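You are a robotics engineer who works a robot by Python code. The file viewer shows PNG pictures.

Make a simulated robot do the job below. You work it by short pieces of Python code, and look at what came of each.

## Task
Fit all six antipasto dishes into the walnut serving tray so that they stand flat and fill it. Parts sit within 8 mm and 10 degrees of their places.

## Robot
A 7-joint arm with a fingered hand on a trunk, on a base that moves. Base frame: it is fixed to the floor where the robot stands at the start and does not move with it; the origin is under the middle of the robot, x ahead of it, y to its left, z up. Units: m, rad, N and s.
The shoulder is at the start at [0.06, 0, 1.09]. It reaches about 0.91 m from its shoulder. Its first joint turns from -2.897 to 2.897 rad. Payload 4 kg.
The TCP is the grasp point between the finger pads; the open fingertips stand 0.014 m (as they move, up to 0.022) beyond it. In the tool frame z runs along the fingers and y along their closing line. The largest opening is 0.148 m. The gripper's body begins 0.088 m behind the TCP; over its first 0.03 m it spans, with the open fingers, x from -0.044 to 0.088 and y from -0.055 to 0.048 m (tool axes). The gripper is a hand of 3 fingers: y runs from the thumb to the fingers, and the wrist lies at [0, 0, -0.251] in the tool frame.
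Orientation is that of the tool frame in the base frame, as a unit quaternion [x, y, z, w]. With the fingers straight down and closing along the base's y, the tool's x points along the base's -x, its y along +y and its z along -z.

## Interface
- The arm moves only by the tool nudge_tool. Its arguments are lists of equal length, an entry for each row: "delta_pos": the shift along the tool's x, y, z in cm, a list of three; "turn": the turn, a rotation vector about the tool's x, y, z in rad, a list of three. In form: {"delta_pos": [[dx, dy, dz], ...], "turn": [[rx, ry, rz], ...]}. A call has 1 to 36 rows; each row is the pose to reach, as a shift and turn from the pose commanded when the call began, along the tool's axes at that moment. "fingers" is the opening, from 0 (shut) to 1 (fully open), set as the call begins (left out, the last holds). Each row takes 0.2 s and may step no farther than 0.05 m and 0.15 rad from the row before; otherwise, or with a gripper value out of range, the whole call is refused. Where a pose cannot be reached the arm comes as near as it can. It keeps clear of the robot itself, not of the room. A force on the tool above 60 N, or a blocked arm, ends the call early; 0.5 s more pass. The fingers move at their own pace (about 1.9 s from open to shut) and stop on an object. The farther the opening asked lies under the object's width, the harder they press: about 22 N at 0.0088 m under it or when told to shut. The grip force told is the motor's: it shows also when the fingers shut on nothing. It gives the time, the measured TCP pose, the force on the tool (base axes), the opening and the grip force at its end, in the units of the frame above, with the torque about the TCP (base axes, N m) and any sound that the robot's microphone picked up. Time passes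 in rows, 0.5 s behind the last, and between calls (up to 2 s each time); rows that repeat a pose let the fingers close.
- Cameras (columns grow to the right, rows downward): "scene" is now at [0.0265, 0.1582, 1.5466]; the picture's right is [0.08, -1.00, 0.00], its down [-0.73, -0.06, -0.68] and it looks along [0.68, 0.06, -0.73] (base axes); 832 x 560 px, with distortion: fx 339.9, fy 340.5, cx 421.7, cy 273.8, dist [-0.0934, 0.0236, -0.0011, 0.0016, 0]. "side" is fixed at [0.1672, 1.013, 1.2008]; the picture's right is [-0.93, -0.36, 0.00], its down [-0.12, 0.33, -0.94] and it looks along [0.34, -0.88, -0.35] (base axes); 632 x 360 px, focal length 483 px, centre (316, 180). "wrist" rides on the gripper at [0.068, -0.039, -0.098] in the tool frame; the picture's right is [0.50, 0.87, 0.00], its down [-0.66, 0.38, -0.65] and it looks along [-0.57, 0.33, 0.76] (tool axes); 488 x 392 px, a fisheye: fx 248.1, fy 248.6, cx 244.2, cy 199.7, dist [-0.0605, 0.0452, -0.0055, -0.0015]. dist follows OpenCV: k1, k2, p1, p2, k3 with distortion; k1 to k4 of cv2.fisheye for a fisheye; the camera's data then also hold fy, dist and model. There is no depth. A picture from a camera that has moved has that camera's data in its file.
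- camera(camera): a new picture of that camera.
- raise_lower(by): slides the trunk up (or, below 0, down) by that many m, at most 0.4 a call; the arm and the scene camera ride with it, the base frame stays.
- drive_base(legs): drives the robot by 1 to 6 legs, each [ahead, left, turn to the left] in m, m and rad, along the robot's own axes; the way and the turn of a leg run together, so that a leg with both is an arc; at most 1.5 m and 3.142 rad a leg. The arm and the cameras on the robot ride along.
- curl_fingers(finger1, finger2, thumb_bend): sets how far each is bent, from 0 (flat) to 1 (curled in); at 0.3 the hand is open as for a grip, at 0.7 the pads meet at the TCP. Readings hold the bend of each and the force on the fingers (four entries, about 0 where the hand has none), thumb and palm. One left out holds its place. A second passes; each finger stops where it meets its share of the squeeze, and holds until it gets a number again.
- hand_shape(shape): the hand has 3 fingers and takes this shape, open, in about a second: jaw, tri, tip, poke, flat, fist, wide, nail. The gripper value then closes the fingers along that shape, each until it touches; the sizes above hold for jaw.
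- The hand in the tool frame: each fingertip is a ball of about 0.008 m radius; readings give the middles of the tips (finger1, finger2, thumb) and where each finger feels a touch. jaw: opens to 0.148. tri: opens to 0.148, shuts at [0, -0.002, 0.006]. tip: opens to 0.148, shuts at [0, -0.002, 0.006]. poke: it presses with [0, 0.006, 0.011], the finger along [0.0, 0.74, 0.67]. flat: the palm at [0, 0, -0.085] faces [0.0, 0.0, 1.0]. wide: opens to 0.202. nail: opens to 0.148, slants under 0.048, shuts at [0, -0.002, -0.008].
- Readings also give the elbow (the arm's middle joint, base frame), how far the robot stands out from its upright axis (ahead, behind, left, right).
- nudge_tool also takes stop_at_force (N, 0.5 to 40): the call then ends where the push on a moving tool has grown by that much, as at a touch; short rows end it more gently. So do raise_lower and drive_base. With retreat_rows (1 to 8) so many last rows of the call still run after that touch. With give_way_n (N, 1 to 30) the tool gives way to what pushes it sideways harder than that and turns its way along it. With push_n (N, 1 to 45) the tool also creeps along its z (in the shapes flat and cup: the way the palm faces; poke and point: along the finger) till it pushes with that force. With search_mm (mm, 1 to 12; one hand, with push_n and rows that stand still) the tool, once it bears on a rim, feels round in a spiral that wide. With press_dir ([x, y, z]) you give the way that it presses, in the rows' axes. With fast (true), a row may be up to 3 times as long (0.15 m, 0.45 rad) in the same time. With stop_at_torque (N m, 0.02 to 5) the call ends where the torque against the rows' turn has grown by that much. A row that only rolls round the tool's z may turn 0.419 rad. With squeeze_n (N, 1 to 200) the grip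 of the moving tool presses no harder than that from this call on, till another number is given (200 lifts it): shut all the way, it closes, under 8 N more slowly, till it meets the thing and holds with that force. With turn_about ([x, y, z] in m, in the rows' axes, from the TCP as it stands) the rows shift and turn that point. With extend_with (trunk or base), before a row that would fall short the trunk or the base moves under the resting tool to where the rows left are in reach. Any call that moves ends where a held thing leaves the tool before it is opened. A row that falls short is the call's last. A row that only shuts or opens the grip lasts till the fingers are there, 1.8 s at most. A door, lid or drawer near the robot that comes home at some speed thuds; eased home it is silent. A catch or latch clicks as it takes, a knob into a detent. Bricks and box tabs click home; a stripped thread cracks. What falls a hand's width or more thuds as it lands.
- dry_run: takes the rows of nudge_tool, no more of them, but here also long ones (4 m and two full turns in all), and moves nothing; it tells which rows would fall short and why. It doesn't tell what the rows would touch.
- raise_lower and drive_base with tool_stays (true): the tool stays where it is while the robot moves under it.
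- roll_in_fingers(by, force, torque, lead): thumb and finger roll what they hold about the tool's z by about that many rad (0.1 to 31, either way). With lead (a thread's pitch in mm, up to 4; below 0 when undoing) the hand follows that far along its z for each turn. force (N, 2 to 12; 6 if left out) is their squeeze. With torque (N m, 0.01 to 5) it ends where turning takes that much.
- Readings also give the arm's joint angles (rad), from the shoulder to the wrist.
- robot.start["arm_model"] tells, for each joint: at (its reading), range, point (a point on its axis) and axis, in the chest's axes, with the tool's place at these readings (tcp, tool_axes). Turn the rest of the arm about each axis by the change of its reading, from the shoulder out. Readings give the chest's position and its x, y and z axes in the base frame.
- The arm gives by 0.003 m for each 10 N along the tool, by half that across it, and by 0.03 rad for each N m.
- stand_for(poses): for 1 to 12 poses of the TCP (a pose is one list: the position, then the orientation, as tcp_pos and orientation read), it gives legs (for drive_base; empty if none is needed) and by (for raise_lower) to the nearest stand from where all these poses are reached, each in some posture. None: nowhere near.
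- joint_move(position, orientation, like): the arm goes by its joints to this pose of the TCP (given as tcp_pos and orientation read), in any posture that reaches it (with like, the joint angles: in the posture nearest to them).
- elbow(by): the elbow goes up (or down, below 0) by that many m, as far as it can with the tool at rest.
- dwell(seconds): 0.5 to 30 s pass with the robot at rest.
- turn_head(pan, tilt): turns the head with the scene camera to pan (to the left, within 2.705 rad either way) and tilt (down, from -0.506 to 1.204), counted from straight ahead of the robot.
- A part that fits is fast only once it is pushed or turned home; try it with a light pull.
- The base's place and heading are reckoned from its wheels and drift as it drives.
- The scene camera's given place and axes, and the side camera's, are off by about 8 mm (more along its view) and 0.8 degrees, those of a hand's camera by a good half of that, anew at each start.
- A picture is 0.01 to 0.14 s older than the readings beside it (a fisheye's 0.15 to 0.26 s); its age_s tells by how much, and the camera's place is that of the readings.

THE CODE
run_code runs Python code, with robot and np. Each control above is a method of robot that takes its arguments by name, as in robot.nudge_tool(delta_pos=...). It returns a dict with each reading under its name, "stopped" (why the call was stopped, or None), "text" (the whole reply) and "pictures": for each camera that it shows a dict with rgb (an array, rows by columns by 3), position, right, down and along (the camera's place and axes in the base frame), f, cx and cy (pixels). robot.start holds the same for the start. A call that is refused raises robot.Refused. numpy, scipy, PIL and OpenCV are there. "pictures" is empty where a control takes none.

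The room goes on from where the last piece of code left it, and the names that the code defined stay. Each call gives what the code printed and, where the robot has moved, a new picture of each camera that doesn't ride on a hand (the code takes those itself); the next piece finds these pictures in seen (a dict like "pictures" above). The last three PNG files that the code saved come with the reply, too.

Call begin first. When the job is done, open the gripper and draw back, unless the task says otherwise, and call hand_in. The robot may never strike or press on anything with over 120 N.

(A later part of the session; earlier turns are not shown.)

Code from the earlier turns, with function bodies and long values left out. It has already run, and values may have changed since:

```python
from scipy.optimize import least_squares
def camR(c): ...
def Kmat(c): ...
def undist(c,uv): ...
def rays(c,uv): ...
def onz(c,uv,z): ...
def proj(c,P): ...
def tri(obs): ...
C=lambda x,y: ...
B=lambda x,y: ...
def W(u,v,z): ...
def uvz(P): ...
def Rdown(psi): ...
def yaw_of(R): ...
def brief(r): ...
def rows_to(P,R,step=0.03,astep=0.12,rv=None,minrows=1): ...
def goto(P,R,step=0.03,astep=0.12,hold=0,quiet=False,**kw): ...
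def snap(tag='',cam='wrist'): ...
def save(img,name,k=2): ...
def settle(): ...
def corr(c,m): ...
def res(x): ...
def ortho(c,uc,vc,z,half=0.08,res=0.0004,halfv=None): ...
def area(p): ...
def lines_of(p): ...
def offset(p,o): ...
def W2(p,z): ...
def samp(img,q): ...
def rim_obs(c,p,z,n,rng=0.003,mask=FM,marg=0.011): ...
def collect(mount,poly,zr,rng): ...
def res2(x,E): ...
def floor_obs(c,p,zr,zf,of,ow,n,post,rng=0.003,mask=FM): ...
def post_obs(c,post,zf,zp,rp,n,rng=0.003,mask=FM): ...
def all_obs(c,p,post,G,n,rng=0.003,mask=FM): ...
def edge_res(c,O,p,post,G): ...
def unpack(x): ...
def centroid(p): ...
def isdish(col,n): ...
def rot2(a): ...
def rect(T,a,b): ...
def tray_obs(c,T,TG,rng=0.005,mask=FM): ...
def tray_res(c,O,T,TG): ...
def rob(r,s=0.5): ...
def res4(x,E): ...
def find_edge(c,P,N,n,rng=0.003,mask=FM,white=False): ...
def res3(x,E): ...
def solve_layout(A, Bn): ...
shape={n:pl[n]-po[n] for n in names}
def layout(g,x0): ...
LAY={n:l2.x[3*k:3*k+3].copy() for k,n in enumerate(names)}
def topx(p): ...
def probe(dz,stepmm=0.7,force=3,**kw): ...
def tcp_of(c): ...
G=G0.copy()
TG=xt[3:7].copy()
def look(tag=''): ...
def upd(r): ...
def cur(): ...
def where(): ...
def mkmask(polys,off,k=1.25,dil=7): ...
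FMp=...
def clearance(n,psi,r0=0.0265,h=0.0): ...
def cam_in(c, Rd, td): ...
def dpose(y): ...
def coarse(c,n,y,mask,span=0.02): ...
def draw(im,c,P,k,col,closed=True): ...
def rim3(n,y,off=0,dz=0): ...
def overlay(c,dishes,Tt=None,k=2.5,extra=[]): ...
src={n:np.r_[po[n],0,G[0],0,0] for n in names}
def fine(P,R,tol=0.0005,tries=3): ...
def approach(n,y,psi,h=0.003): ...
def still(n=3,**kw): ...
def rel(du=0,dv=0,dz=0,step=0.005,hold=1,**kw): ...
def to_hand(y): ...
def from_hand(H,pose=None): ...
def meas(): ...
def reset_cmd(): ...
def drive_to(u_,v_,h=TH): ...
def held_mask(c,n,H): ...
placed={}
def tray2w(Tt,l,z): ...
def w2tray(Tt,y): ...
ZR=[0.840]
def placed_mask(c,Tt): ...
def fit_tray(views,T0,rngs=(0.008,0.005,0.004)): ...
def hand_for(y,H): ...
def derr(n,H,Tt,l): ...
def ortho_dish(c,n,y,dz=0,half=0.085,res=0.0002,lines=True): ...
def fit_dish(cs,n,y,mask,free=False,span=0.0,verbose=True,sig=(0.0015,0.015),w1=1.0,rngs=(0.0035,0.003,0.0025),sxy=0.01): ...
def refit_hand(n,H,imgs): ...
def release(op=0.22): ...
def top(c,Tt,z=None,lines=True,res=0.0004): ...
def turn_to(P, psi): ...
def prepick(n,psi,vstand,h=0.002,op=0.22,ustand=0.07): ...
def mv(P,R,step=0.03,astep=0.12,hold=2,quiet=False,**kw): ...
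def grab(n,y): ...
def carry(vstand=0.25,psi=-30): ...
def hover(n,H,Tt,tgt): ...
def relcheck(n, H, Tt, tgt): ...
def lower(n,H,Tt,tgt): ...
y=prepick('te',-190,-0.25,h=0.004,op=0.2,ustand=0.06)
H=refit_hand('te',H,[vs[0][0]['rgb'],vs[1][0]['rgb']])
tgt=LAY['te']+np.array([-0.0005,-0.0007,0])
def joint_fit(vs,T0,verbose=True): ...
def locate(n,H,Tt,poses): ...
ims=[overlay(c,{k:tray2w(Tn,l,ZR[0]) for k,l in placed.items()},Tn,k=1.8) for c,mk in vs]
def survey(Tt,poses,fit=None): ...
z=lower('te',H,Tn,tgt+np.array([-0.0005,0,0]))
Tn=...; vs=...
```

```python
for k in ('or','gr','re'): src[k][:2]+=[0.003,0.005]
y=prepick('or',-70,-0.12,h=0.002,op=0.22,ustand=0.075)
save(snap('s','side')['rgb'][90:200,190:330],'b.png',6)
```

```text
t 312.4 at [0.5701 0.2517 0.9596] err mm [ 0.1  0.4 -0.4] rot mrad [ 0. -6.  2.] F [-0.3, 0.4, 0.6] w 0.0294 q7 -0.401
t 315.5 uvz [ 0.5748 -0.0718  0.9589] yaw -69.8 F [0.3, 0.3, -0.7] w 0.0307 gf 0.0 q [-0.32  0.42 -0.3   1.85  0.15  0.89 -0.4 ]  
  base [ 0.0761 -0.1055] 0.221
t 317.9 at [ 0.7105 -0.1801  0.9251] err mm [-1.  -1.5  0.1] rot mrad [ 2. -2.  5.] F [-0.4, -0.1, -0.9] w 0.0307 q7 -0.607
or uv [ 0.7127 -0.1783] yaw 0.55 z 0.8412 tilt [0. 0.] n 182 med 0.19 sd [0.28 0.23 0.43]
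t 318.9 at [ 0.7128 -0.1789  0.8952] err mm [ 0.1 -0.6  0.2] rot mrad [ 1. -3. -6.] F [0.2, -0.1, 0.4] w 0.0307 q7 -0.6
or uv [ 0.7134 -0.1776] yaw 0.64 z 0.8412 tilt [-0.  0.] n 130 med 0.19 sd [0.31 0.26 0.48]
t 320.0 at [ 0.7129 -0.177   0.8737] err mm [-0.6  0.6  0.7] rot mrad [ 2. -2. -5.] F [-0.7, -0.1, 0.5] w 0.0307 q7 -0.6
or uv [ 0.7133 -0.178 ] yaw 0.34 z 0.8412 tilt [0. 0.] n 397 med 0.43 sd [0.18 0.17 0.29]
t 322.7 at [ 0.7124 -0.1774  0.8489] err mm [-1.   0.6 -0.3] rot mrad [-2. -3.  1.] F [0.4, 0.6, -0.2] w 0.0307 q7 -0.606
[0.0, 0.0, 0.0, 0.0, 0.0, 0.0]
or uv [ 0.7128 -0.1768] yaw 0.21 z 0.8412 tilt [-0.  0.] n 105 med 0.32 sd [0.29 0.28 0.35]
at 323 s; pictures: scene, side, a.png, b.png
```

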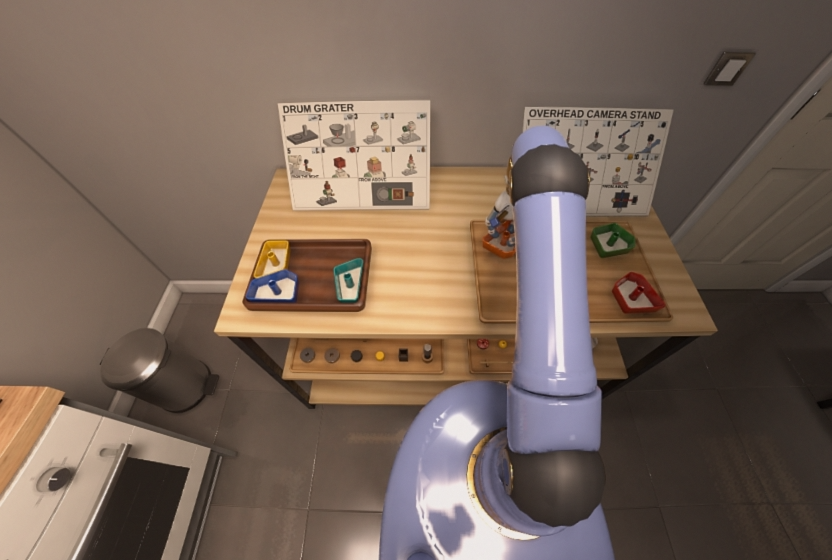

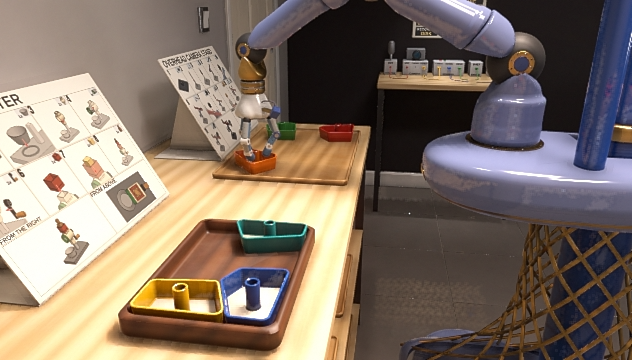

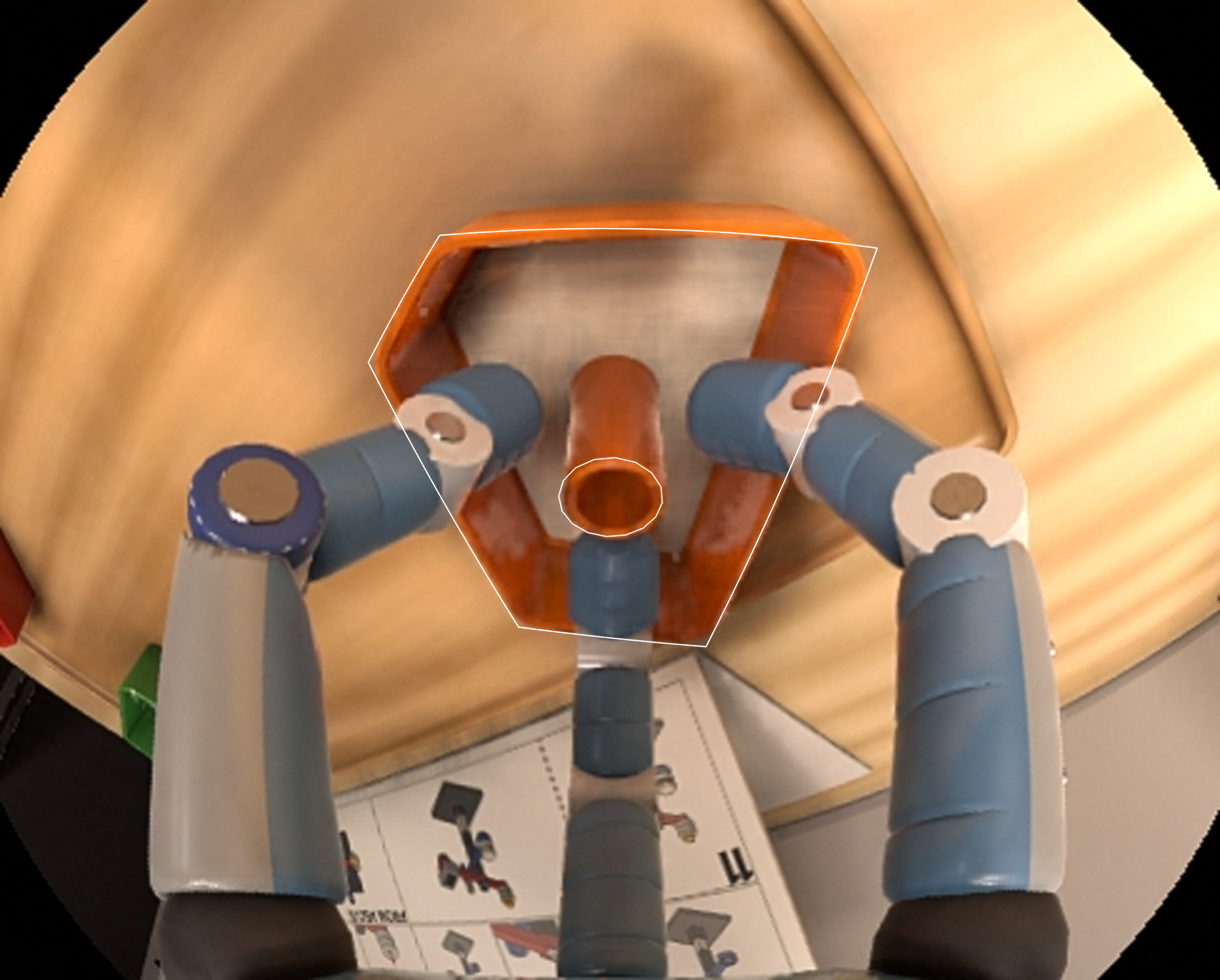

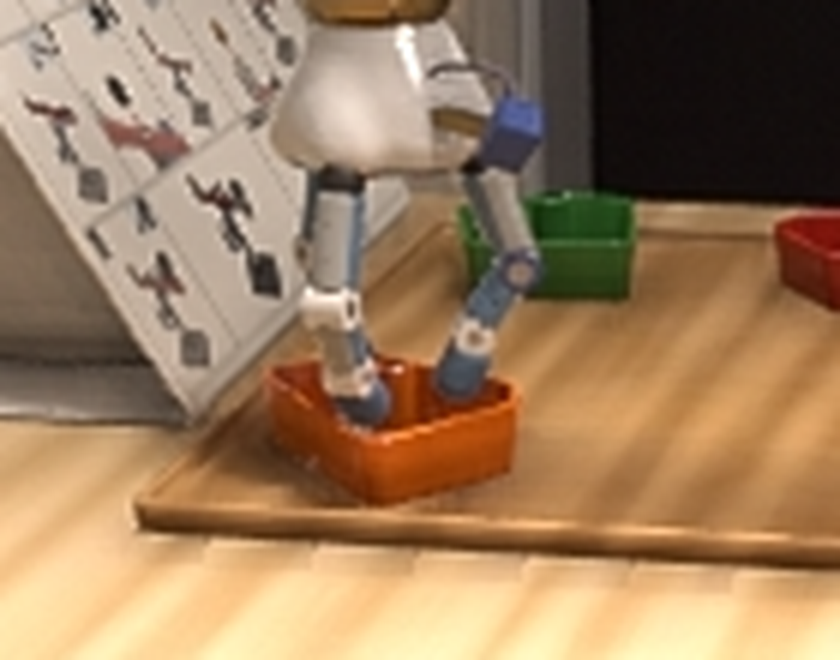

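```python
H=grab('or',y)
carry(0.24)
Tn,vs=locate('or',H,Tn,[(-0.01,0.0,0.96,-30),(0.04,0.0,0.96,-30),(0.0,-0.04,0.96,50),(0.0,0.0,0.96,-120)])
H=refit_hand('or',H,[vs[0][0]['rgb'],vs[1][0]['rgb']]); print(H[1])
tgt=LAY['or']+np.array([0.0005,-0.0005,0])
e=hover('or',H,Tn,tgt)
save(ortho_dish(look(),'or',from_hand(H)),'c.png',1)
save(snap('s','side')['rgb'][180:340,105:330],'b.png',5)
```

```text
grip 0.0131 [9.4, 10.4, 0.0, 0.0, 9.6, 0.0] [-0.      0.0008  0.0057]
or uv [ 0.7119 -0.1758] yaw -0.70 z 0.8418 tilt [-0. -0.] n 79 med 0.22 sd [0.33 0.36 0.43]
in hand [0.0012 0.0002 0.0069]
t 328.8 at [ 0.713  -0.1781  0.9498] err mm [-0.1 -0.2  0.7] rot mrad [-2.  5.  0.] F [0.5, 0.5, -1.2] w 0.0131 q7 -0.579
or uv [ 0.7138 -0.1763] yaw -1.89 z 0.9423 tilt [0.1 0.4] n 116 med 0.31 sd [0.27 0.28 0.34]
   change mm/deg [ 0.05  0.63 -1.14  0.44  0.14  0.01]
     [(-1, 1, 7, 0.2), (-1, 2, 10, -0.7), (-1, 4, 29, -0.0), (0, 2, 7, 0.8), (0, 4, 23, 0.2), (1, 0, 19, 0.4), (2, 0, 12, -0.3), (3, 0, 3, -0.3)]
in hand [0.0018 0.0005 0.0065]
t 330.9 at [ 0.5693 -0.1046  0.9545] err mm [-0.7  0.6 -0.5] rot mrad [-3. -4.  3.] F [-0.1, 0.0, -0.7] w 0.0131 q7 -1.096
t 333.6 uvz [0.5584 0.2352 0.9548] yaw -29.9 F [0.1, -0.6, -0.7] w 0.0131 gf 13.7 q [-0.12  0.4  -0.13  1.88  0.06  0.86 -1.1 ]  
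  base [0.0688 0.2332] 0.221
t 335.6 at [0.5936 0.3317 0.9611] err mm [-1.5 -1.1  1.1] rot mrad [-3. -2.  3.] F [0.0, -0.1, 0.1] w 0.0131 q7 -0.876
t 336.7 at [0.6462 0.3313 0.9601] err mm [ 1.1 -1.4  0.1] rot mrad [-2. -1.  3.] F [0.1, 0.7, -0.9] w 0.0128 q7 -0.895
t 339.6 at [0.6048 0.2937 0.9604] err mm [-0.3  1.   0.4] rot mrad [ 6.  2. -4.] F [0.0, 0.0, -1.5] w 0.0128 q7 -2.218
t 346.2 at [0.605  0.3326 0.9604] err mm [-0.1 -0.1  0.4] rot mrad [1. 4. 1.] F [-0.4, -0.6, -1.1] w 0.0132 q7 0.527
tray [0.606  0.3343 0.011 ] sd [0.44 0.48 0.12] view shifts mm [-0.5 -0.9 -0.1 -0.8  0.9 -0.   0.8 -0.2  0.   0.5  0.2  0.3]
    [(0, 1, -0.6), (2, 16, -0.0), (3, 64, -0.2)] {'ye': 35, 'bl': 114, 'te': 47}
    [(0, 16, 0.5), (1, 2, -0.5), (2, 8, -0.8)] {'ye': 36, 'bl': 101, 'te': 77}
    [(0, 9, -0.2), (1, 23, -0.4), (3, 27, 0.4)] {'te': 67}
    [(0, 1, -0.6), (1, 24, -0.3), (3, 34, -0.1)] {'ye': 80, 'bl': 46}
or uv [0.6056 0.3342] yaw -52.40 z 0.9535 tilt [0.6 0.2] n 188 med 0.36 sd [0.24 0.36 0.3 ]
   change mm/deg [ 0.14 -0.5  -0.55 -0.23  0.27  0.11]
     [(-1, 1, 5, -4.4), (-1, 2, 10, -1.7), (-1, 4, 28, -0.2), (0, 1, 3, -0.3), (0, 2, 10, 0.4), (0, 4, 20, 0.4), (1, 0, 4, 0.9), (2, 0, 11, -0.1), (3, 0, 1, 0.1)]
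     [(-1, 1, 7, 1.2), (-1, 2, 9, -2.0), (-1, 4, 28, -0.1), (0, 1, 3, -0.2), (0, 2, 10, 1.0), (0, 4, 21, -0.1), (2, 0, 11, -0.1), (3, 0, 1, 0.4)]
[0.0014 0.0008 0.0067]
t 347.9 at [0.6623 0.2532 0.9419] err mm [ 0.4 -0.8  0.1] rot mrad [ 3. -4.  0.] F [-0.2, -0.3, -1.4] w 0.0132 q7 0.143
t 351.1 at [0.6612 0.2552 0.8877] err mm [-0.8  1.3 -1. ] rot mrad [ 4.  2. -1.] F [-1.1, 0.1, -0.7] w 0.0132 q7 0.136
   or off target mm -0.8 1.9, deg -0.03, rim z 0.8813, tilt [0.2 0.1]
   this picture: tray shift mm [-0.66  0.62 -0.01] dz 0.4 n [ 0 14  0  0] {'te': 23} sd [0.73 0.8 ]
   or off target mm -0.2 1.3, deg -0.03, rim z 0.8813, tilt [0.2 0.1]
at 351 s; pictures: scene, side, a.png, c.png, b.png
```

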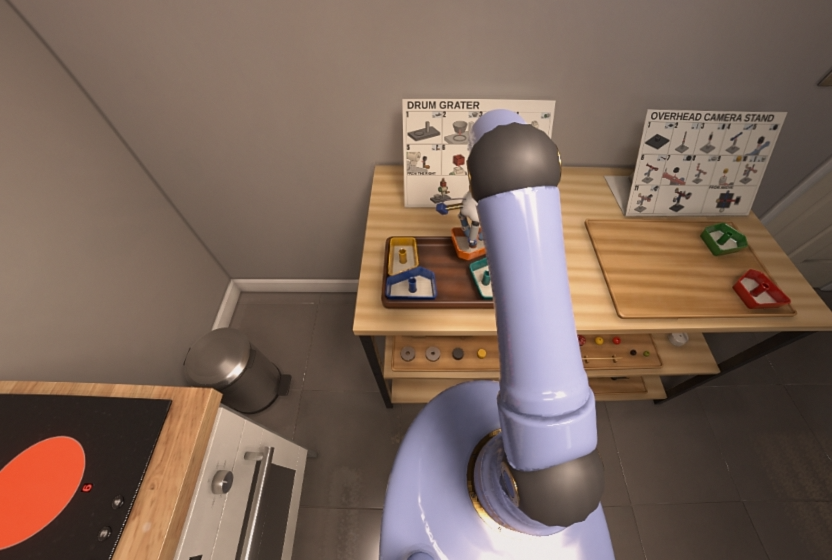

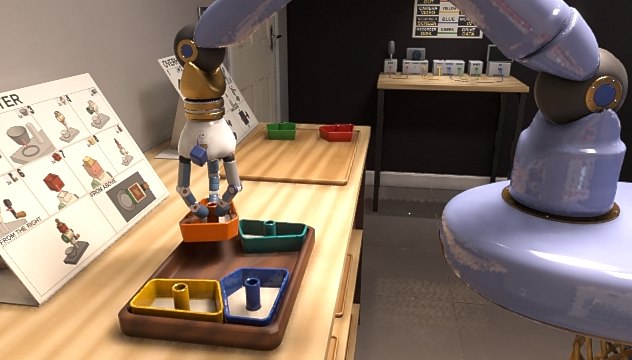

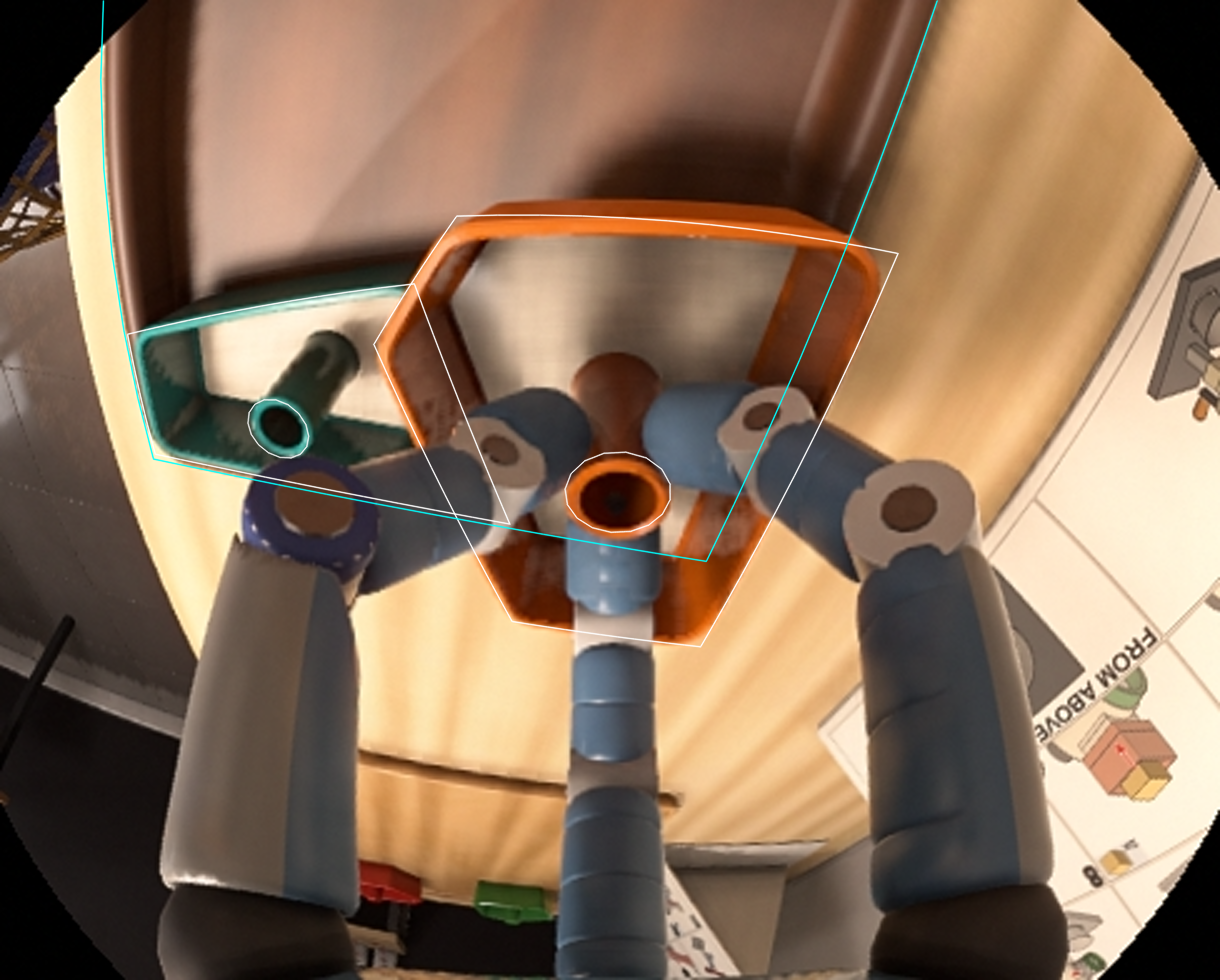

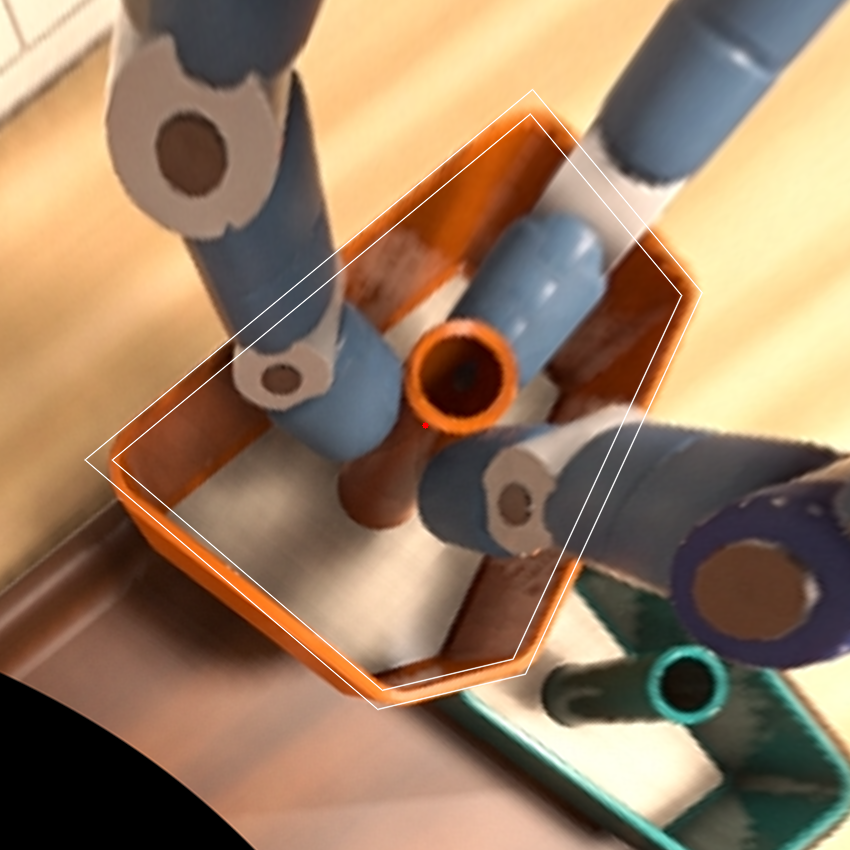

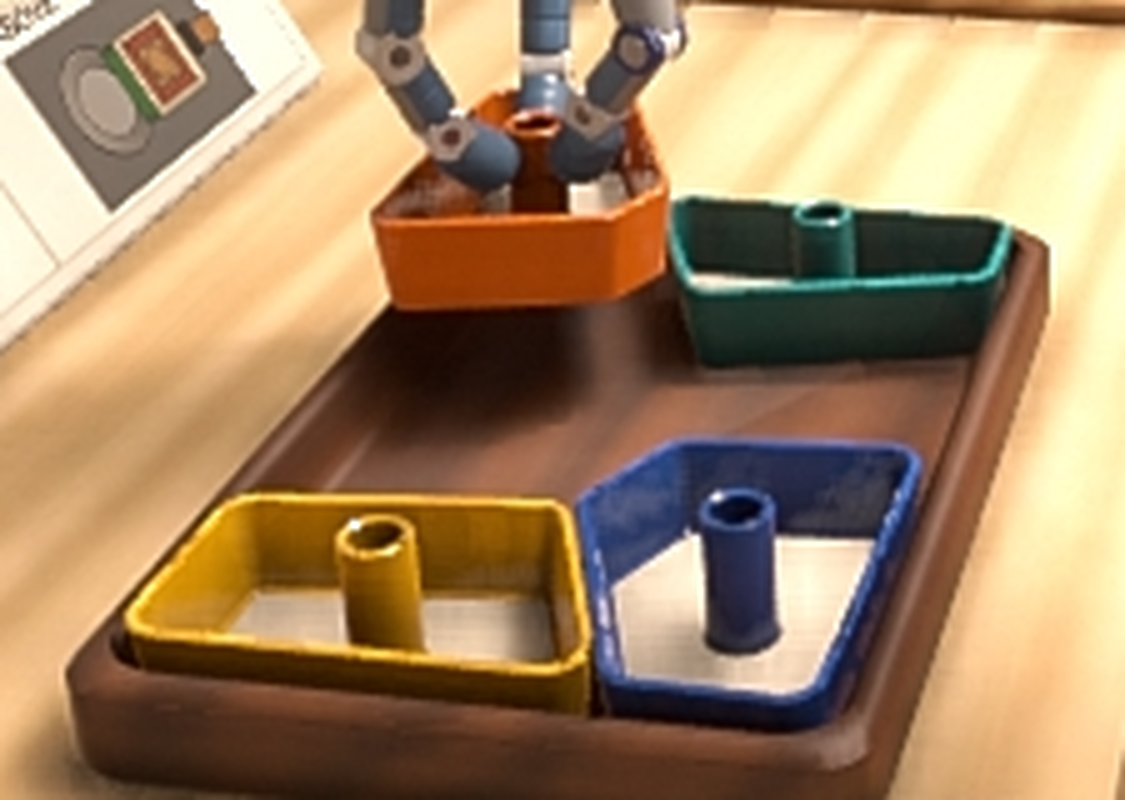

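```python
z=lower('or',H,Tn,tgt+np.array([0,-0.0004,0]))
if z<0.8455:
    placed['or']=w2tray(Tn,from_hand(H,meas())); release(0.22)
    Tn,vs=survey(Tn,[(0.05,-0.09,0.96,-120),(0.0,-0.05,0.96,-210),(0.06,-0.05,0.97,-30),(0.04,-0.05,0.96,50)],fit=['or','te'])
```

```text
t 355.4 at [0.6621 0.2536 0.8556] err mm [ 0.2  0.1 -0.1] rot mrad [ 3.  1. -1.] F [-0.2, -0.4, -0.6] w 0.0125 q7 0.126
   or off target mm 0.1 0.3, deg -0.03, rim z 0.8490, tilt [0.2 0.1]
t 358.8 uvz [0.6617 0.253  0.8492] yaw -106.2 F [0.9, 0.3, -0.5] w 0.0126 gf 13.9 q [-0.24  0.86 -0.3   1.48  0.3   0.85  0.12] STOP stopped in row 15: the force on the tool changed by as much as was asked; the commanded pose now lies on the row's line, as far along as the tool got
   or off target mm -0.8 0.8, deg 0.01, rim z 0.8427, tilt [0.1 0.1]
[0.9, 1.2, 1.3] [0.0, 0.01, 0.02]
   this picture: tray shift mm [-1.14 -0.14 -0.02] dz 0.1 n [ 0 21  0  0] {'te': 90} sd [0.43 0.48]
   or off target mm 0.3 0.9, deg 0.03, rim z 0.8428, tilt [0.1 0.1]
rim z 0.8425903731247367
open 0.0319 [0.1, -0.7, 0.7] [0.0, 0.0, 0.0, 0.0, 0.1, 0.0]
t 364.7 at [0.6618 0.254  0.9395] err mm [-0.4  0.1  0.2] rot mrad [ 0. -1. -1.] F [0.1, 0.1, 0.6] w 0.0319 q7 0.161
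t 365.8 at [0.6553 0.2448 0.961 ] err mm [-0.7  0.5  1. ] rot mrad [-5. -2.  3.] F [-0.1, 0.5, 0.2] w 0.0319 q7 0.36
t 369.1 at [0.6052 0.2856 0.9596] err mm [-0.8  1.3 -0.4] rot mrad [-2.  1. -1.] F [0.1, 0.8, 0.9] w 0.0319 q7 1.824
t 375.5 at [0.6666 0.2857 0.9704] err mm [0.6 1.4 0.4] rot mrad [-3. -3.  2.] F [-0.2, 0.6, 0.6] w 0.0319 q7 -0.969
t 378.4 at [0.6461 0.2841 0.9594] err mm [ 0.1 -0.2 -0.6] rot mrad [-6. -1. -1.] F [0.2, 0.7, -0.3] w 0.0319 q7 -2.204
tray [0.6057 0.3342 0.0128] sd [0.44 0.47 0.12] view shifts mm [-0.1  0.3 -0.5  0.1  0.  -0.4 -0.3 -1.4  0.2  0.3  1.1 -0.1]
    [(0, 12, 0.4), (1, 28, -0.8), (3, 28, 0.3)] {'te': 18, 'or': 148}
    [(0, 29, 0.0), (1, 17, -0.6), (3, 21, 0.7)] {'ye': 90, 'bl': 17, 'or': 124}
    [(0, 34, -0.4), (1, 29, -0.7)] {'ye': 50, 'bl': 100, 'te': 40, 'or': 157}
    [(0, 7, 0.6), (1, 43, -0.5), (3, 31, 0.6)] {'bl': 4, 'te': 85, 'or': 194}
or uv [0.6626 0.2548] yaw -38.78 z 0.8420 tilt [ 0.1 -0.1] n 553 med 0.35 sd [0.21 0.3  0.3 ]
   or vs layout: mm 0.2 -0.6 deg -0.25
te uv [0.5751 0.2243] yaw 110.53 z 0.8433 tilt [-0.  -0.2] n 114 med 0.30 sd [0.42 0.46 0.82]
   te vs layout: mm 0.3 -0.7 deg -0.49
at 378 s; pictures: scene, side, a.png, b.png, c.png
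```

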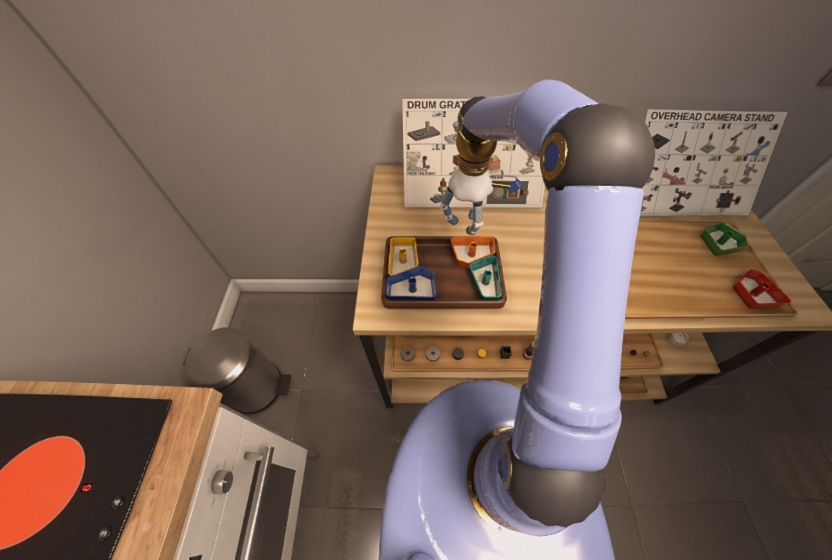

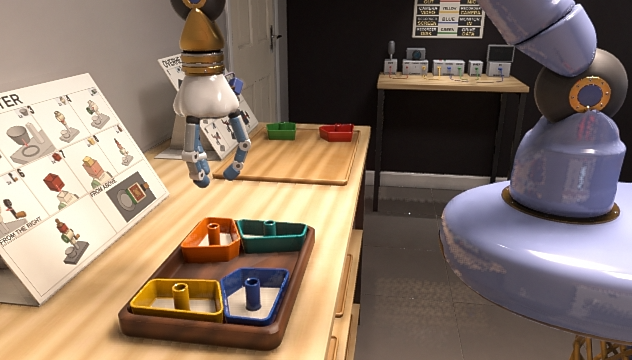

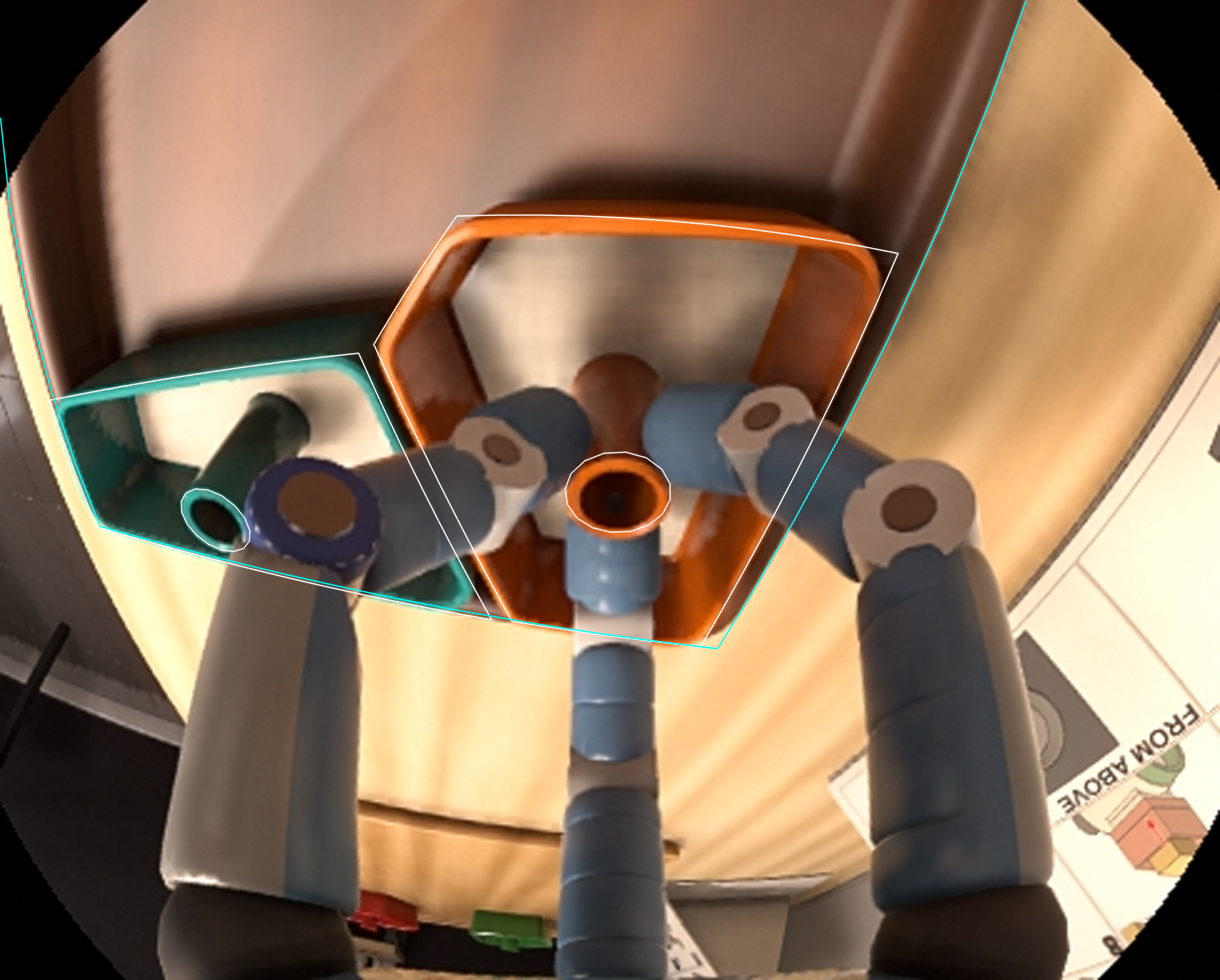

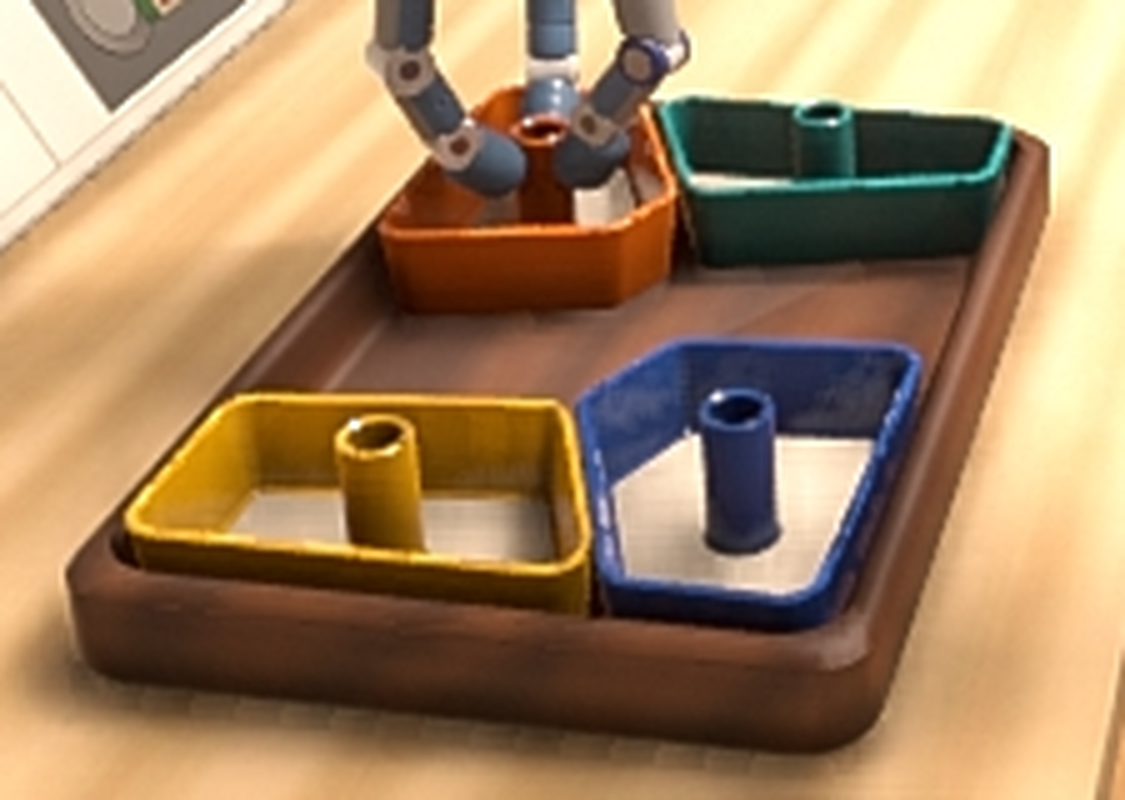

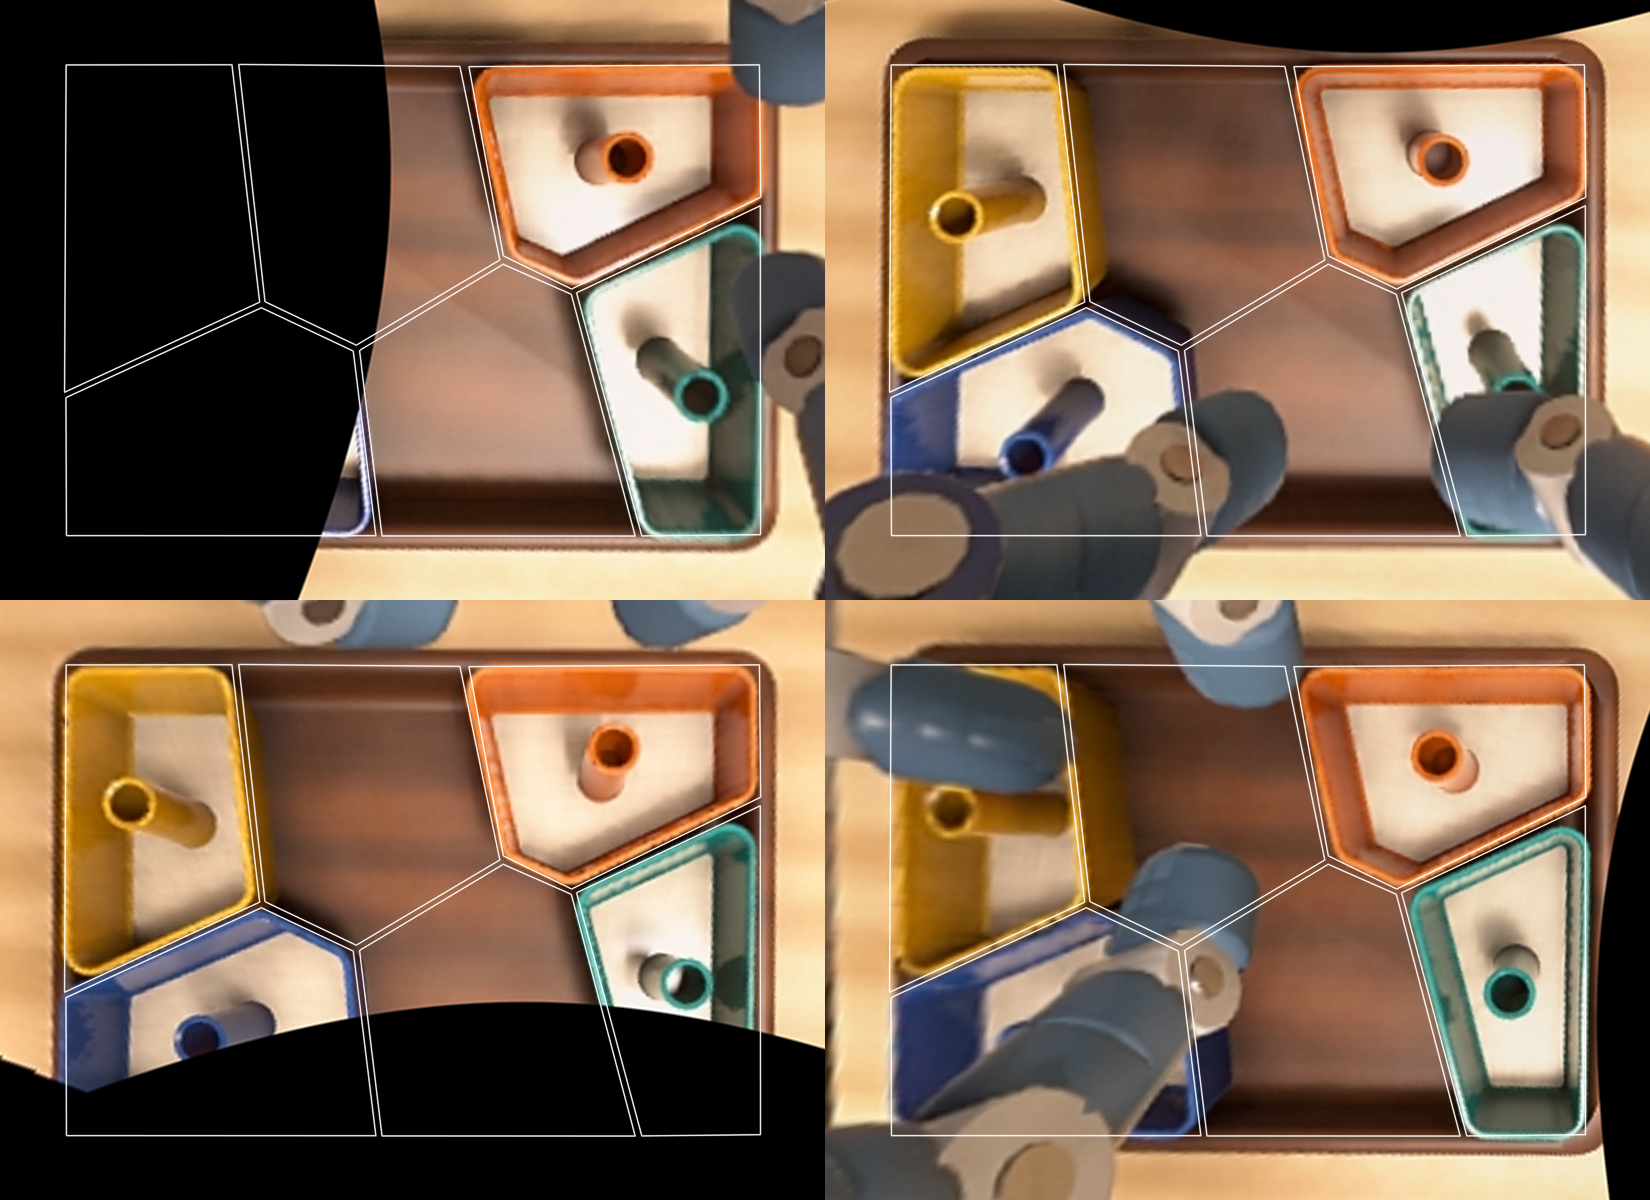

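```python
for k in ('gr','re'): src[k][:2]+=[0.004,0.002]
y=prepick('gr',-40,-0.40,h=0.001,op=0.22,ustand=0.078)
save(snap('s','side')['rgb'][70:180,220:360],'b.png',6)
```

```text
t 381.7 at [0.5695 0.2822 0.9596] err mm [-0.5  0.1 -0.4] rot mrad [-5. -0. -4.] F [-0.6, -0.2, -0.2] w 0.0319 q7 -0.778
t 386.1 uvz [ 0.582  -0.3586  0.9594] yaw -40.0 F [-0.5, 0.0, 0.7] w 0.0319 gf 0.0 q [-0.17  0.43 -0.06  1.82  0.03  0.9  -0.78]  
  base [ 0.075  -0.4111] 0.223
t 388.4 at [ 0.7122 -0.4812  0.9256] err mm [-1.4 -0.3  0.6] rot mrad [ 1. -1. -0.] F [0.4, 0.1, -0.4] w 0.0319 q7 -1.03
gr uv [ 0.7206 -0.4763] yaw 0.03 z 0.8412 tilt [-0. -0.] n 161 med 0.40 sd [0.33 0.24 0.7 ]
t 389.5 at [ 0.7212 -0.4772  0.8958] err mm [ 0.6 -0.9  0.8] rot mrad [-0. -2. -0.] F [0.3, 0.0, -0.5] w 0.0319 q7 -1.018
gr uv [ 0.7197 -0.4772] yaw 0.08 z 0.8412 tilt [-0. -0.] n 145 med 0.41 sd [0.33 0.23 0.63]
t 390.6 at [ 0.7214 -0.4769  0.8737] err mm [1.7 0.3 0.7] rot mrad [-3. -2.  1.] F [0.4, -1.1, 0.1] w 0.0319 q7 -1.018
gr uv [ 0.7199 -0.4771] yaw 0.22 z 0.8412 tilt [-0. -0.] n 409 med 0.38 sd [0.17 0.13 0.36]
t 393.0 at [ 0.7208 -0.4769  0.8485] err mm [0.9 0.2 0.3] rot mrad [-2. -3.  1.] F [0.1, -0.9, 0.0] w 0.0319 q7 -1.018
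[0.0, 0.0, 0.0, 0.1, 0.0, 0.0]
gr uv [ 0.7195 -0.4766] yaw 0.27 z 0.8412 tilt [-0. -0.] n 118 med 0.39 sd [0.17 0.25 0.47]
at 393 s; pictures: scene, side, a.png, b.png
```

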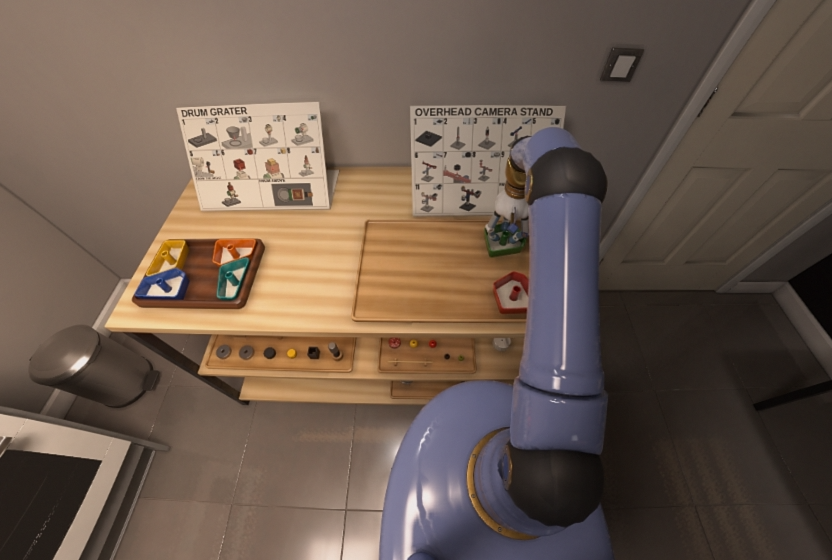

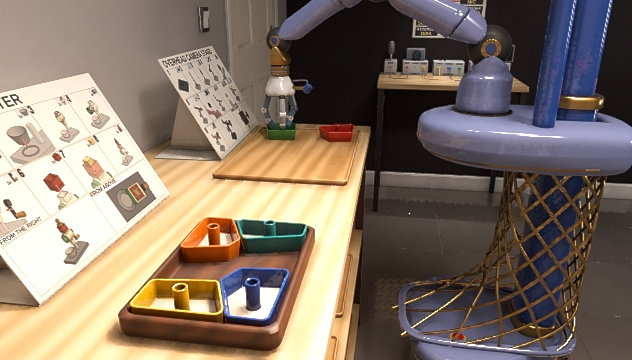

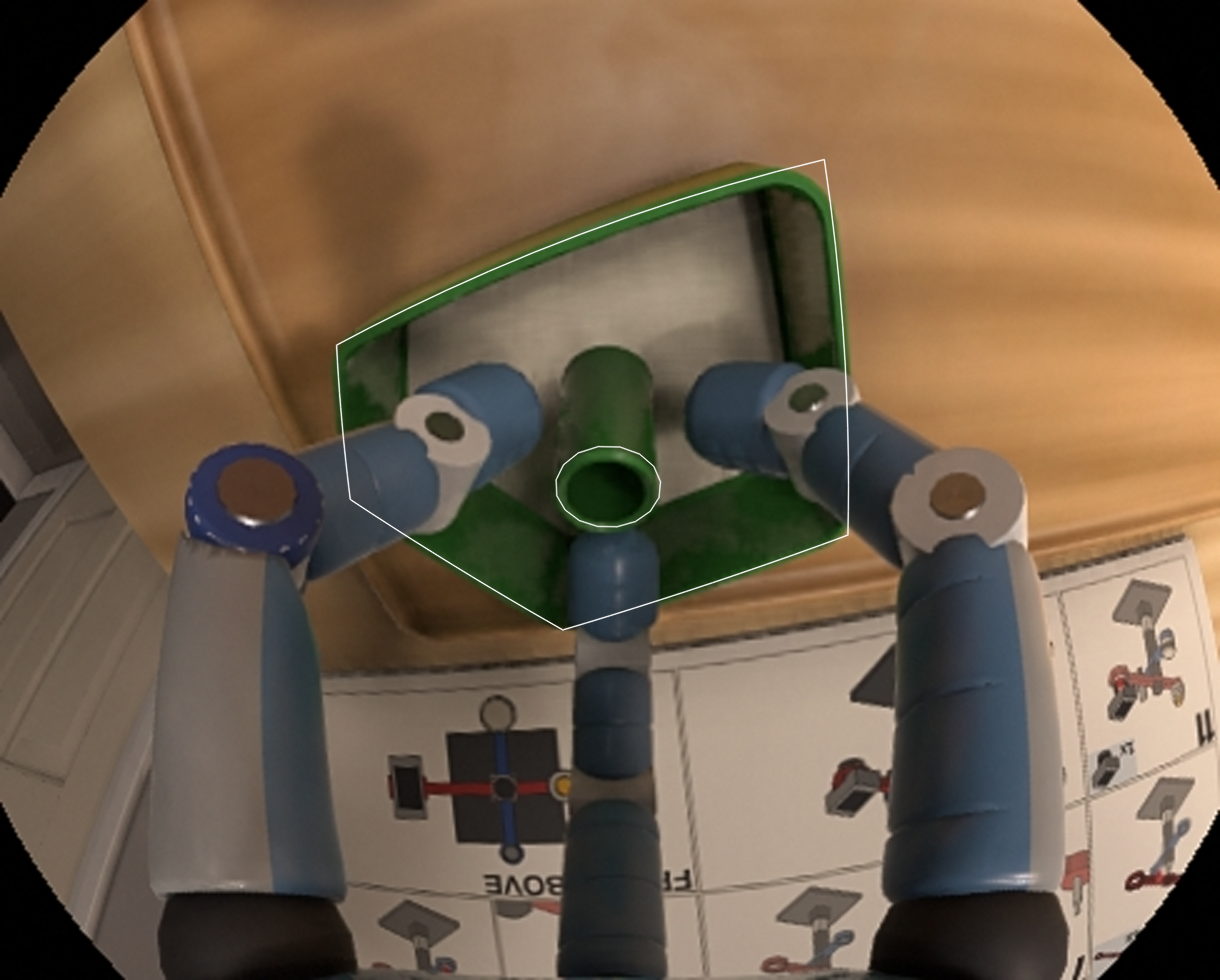

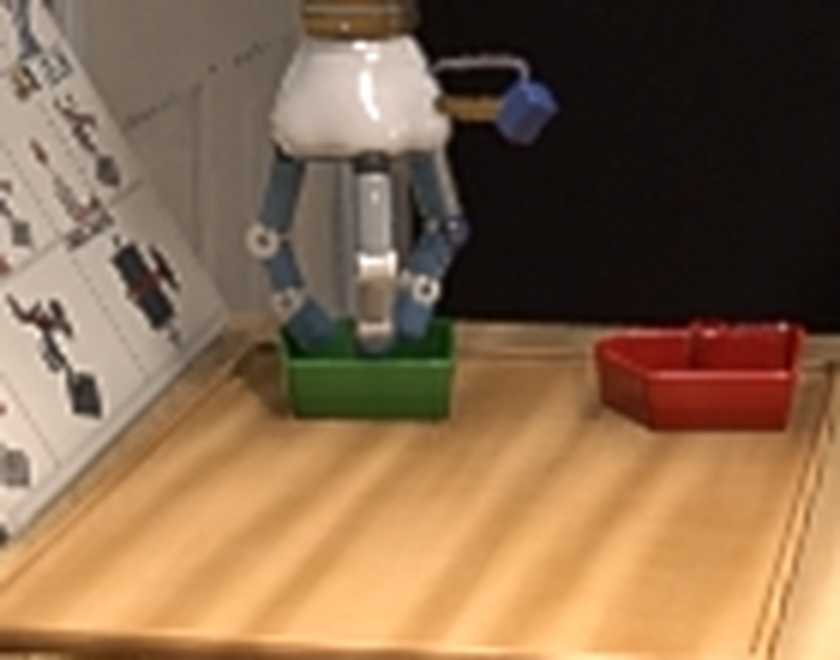

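```python
dgr=y[:2]-src['gr'][:2]
H=grab('gr',y)
carry(0.25)
Tn,vs=locate('gr',H,Tn,[(-0.01,0.0,0.97,-30),(0.05,0.0,0.97,-30),(0.0,-0.03,0.97,50),(0.0,0.0,0.97,-120)])
H=refit_hand('gr',H,[vs[0][0]['rgb'],vs[1][0]['rgb']]); print(H[1])
tgt=LAY['gr']+np.array([0.0005,-0.0003,0])
e=hover('gr',H,Tn,tgt)
save(ortho_dish(look(),'gr',from_hand(H)),'c.png',1)
save(snap('s','side')['rgb'][180:340,105:330],'b.png',5)
```

```text
grip 0.0149 [10.0, 8.5, 0.0, 0.1, 9.4, 0.0] [0.0002 0.     0.0055]
gr uv [ 0.7204 -0.476 ] yaw 0.37 z 0.8434 tilt [ 0.  -0.1] n 135 med 0.22 sd [0.19 0.21 0.43]
in hand [0.001  0.0002 0.0056]
t 399.1 at [ 0.7205 -0.4756  0.9475] err mm [ 0.4  1.4 -0.7] rot mrad [-4. -1.  1.] F [-0.4, 0.3, -0.5] w 0.0149 q7 -1.009
gr uv [ 0.7202 -0.4747] yaw 1.42 z 0.9430 tilt [ 0.  -0.7] n 138 med 0.20 sd [0.2  0.26 0.43]
   change mm/deg [-0.17 -0.15  1.03  0.85  0.17 -0.71]
     [(-1, 0, 17, -0.0), (-1, 2, 4, -0.8), (-1, 3, 15, 0.3), (-1, 4, 17, 0.4), (0, 0, 20, -0.1), (0, 2, 8, -0.6), (0, 4, 6, 0.8), (1, 1, 34, 0.1), (2, 0, 10, 1.2), (4, 0, 1, 0.0)]
in hand [ 0.0011 -0.      0.0048]
t 401.0 at [ 0.5698 -0.4104  0.9551] err mm [-0.2  0.3  0.1] rot mrad [-0.  1.  1.] F [-0.4, -0.3, -1.6] w 0.0149 q7 -1.047
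t 405.8 uvz [0.5603 0.2479 0.9545] yaw -29.7 F [0.4, 0.1, -2.4] w 0.0149 gf 14.3 q [ 0.    0.4   0.    1.88 -0.    0.86 -1.05]  
  base [0.0684 0.2437] 0.223
t 407.6 at [0.5962 0.334  0.9678] err mm [ 0.5 -0.1 -2.2] rot mrad [-1.  2.  4.] F [-0.4, -0.7, -1.1] w 0.0149 q7 -0.845
t 408.7 at [0.6554 0.3327 0.9695] err mm [-0.3 -1.5 -0.5] rot mrad [-2. -1. -4.] F [-0.2, 0.4, -2.0] w 0.0142 q7 -0.862
t 411.6 at [0.6059 0.3029 0.9718] err mm [ 0.2 -1.3  1.8] rot mrad [ 1. -4.  1.] F [0.3, -0.8, -1.0] w 0.0143 q7 -2.161
t 418.3 at [0.6065 0.3354 0.9707] err mm [0.8 1.3 0.7] rot mrad [ 2. -0. -3.] F [0.7, -0.1, -1.7] w 0.0143 q7 0.583
tray [0.6103 0.3345 0.0114] sd [0.44 0.47 0.13] view shifts mm [-0.2  0.1  0.3 -0.6 -0.6 -0.3  0.6  0.4 -0.5  0.2  0.2 -0.1]
    [(0, 4, 0.6), (2, 19, -0.3), (3, 64, -0.2)] {'ye': 35, 'bl': 90, 'te': 53}
    [(0, 5, 0.2), (1, 2, 0.5), (2, 28, -0.1)] {'ye': 86, 'bl': 78, 'te': 50, 'or': 49}
    [(0, 5, 0.7), (1, 24, -0.4), (3, 34, 0.6)] {'te': 67, 'or': 126}
    [(1, 35, 0.1), (3, 31, 0.1)] {'ye': 84, 'bl': 54}
gr uv [0.6073 0.3373] yaw -78.91 z 0.9656 tilt [-0.5 -0.6] n 258 med 0.51 sd [0.22 0.17 0.35]
   change mm/deg [ 0.03  0.57 -0.08 -0.12 -0.02 -0.13]
     [(-1, 0, 17, -0.6), (-1, 2, 4, -0.0), (-1, 3, 16, 0.5), (-1, 4, 15, 0.7), (0, 0, 20, -0.6), (0, 2, 7, -0.7), (0, 3, 3, 0.6), (0, 4, 3, 0.7), (1, 1, 36, 0.4), (2, 0, 10, 0.7), (3, 0, 2, -0.2), (4, 0, 1, -1.0)]
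     [(-1, 0, 17, 0.6), (-1, 2, 4, -0.6), (-1, 3, 12, -1.3), (-1, 4, 6, -0.8), (0, 0, 20, 0.3), (0, 2, 7, 0.0), (0, 3, 3, -1.2), (0, 4, 3, -1.4), (1, 1, 34, -0.6), (2, 0, 10, 1.5), (3, 0, 1, 1.1), (4, 0, 1, -1.2)]
[ 0.0016 -0.0003  0.0049]
t 419.8 at [0.6517 0.3523 0.9396] err mm [-1.7 -0.5 -0.3] rot mrad [-3. -3.  4.] F [0.0, 0.3, -1.9] w 0.0146 q7 0.836
t 423.0 at [0.6533 0.3525 0.8873] err mm [-0.2 -0.4  0.4] rot mrad [ 1.  2. -6.] F [-1.2, 0.3, -0.8] w 0.0146 q7 0.812
   gr off target mm 0.3 -1.1, deg -0.34, rim z 0.8819, tilt [0.  0.1]
   this picture: tray shift mm [-0.33 -1.74 -0.03] dz -0.3 n 0 {'ye': 122, 'bl': 62, 'te': 24, 'or': 5} sd [0.46 0.33]
   gr off target mm 0.7 0.7, deg -0.30, rim z 0.8819, tilt [0.  0.1]
at 423 s; pictures: scene, side, a.png, c.png, b.png
```

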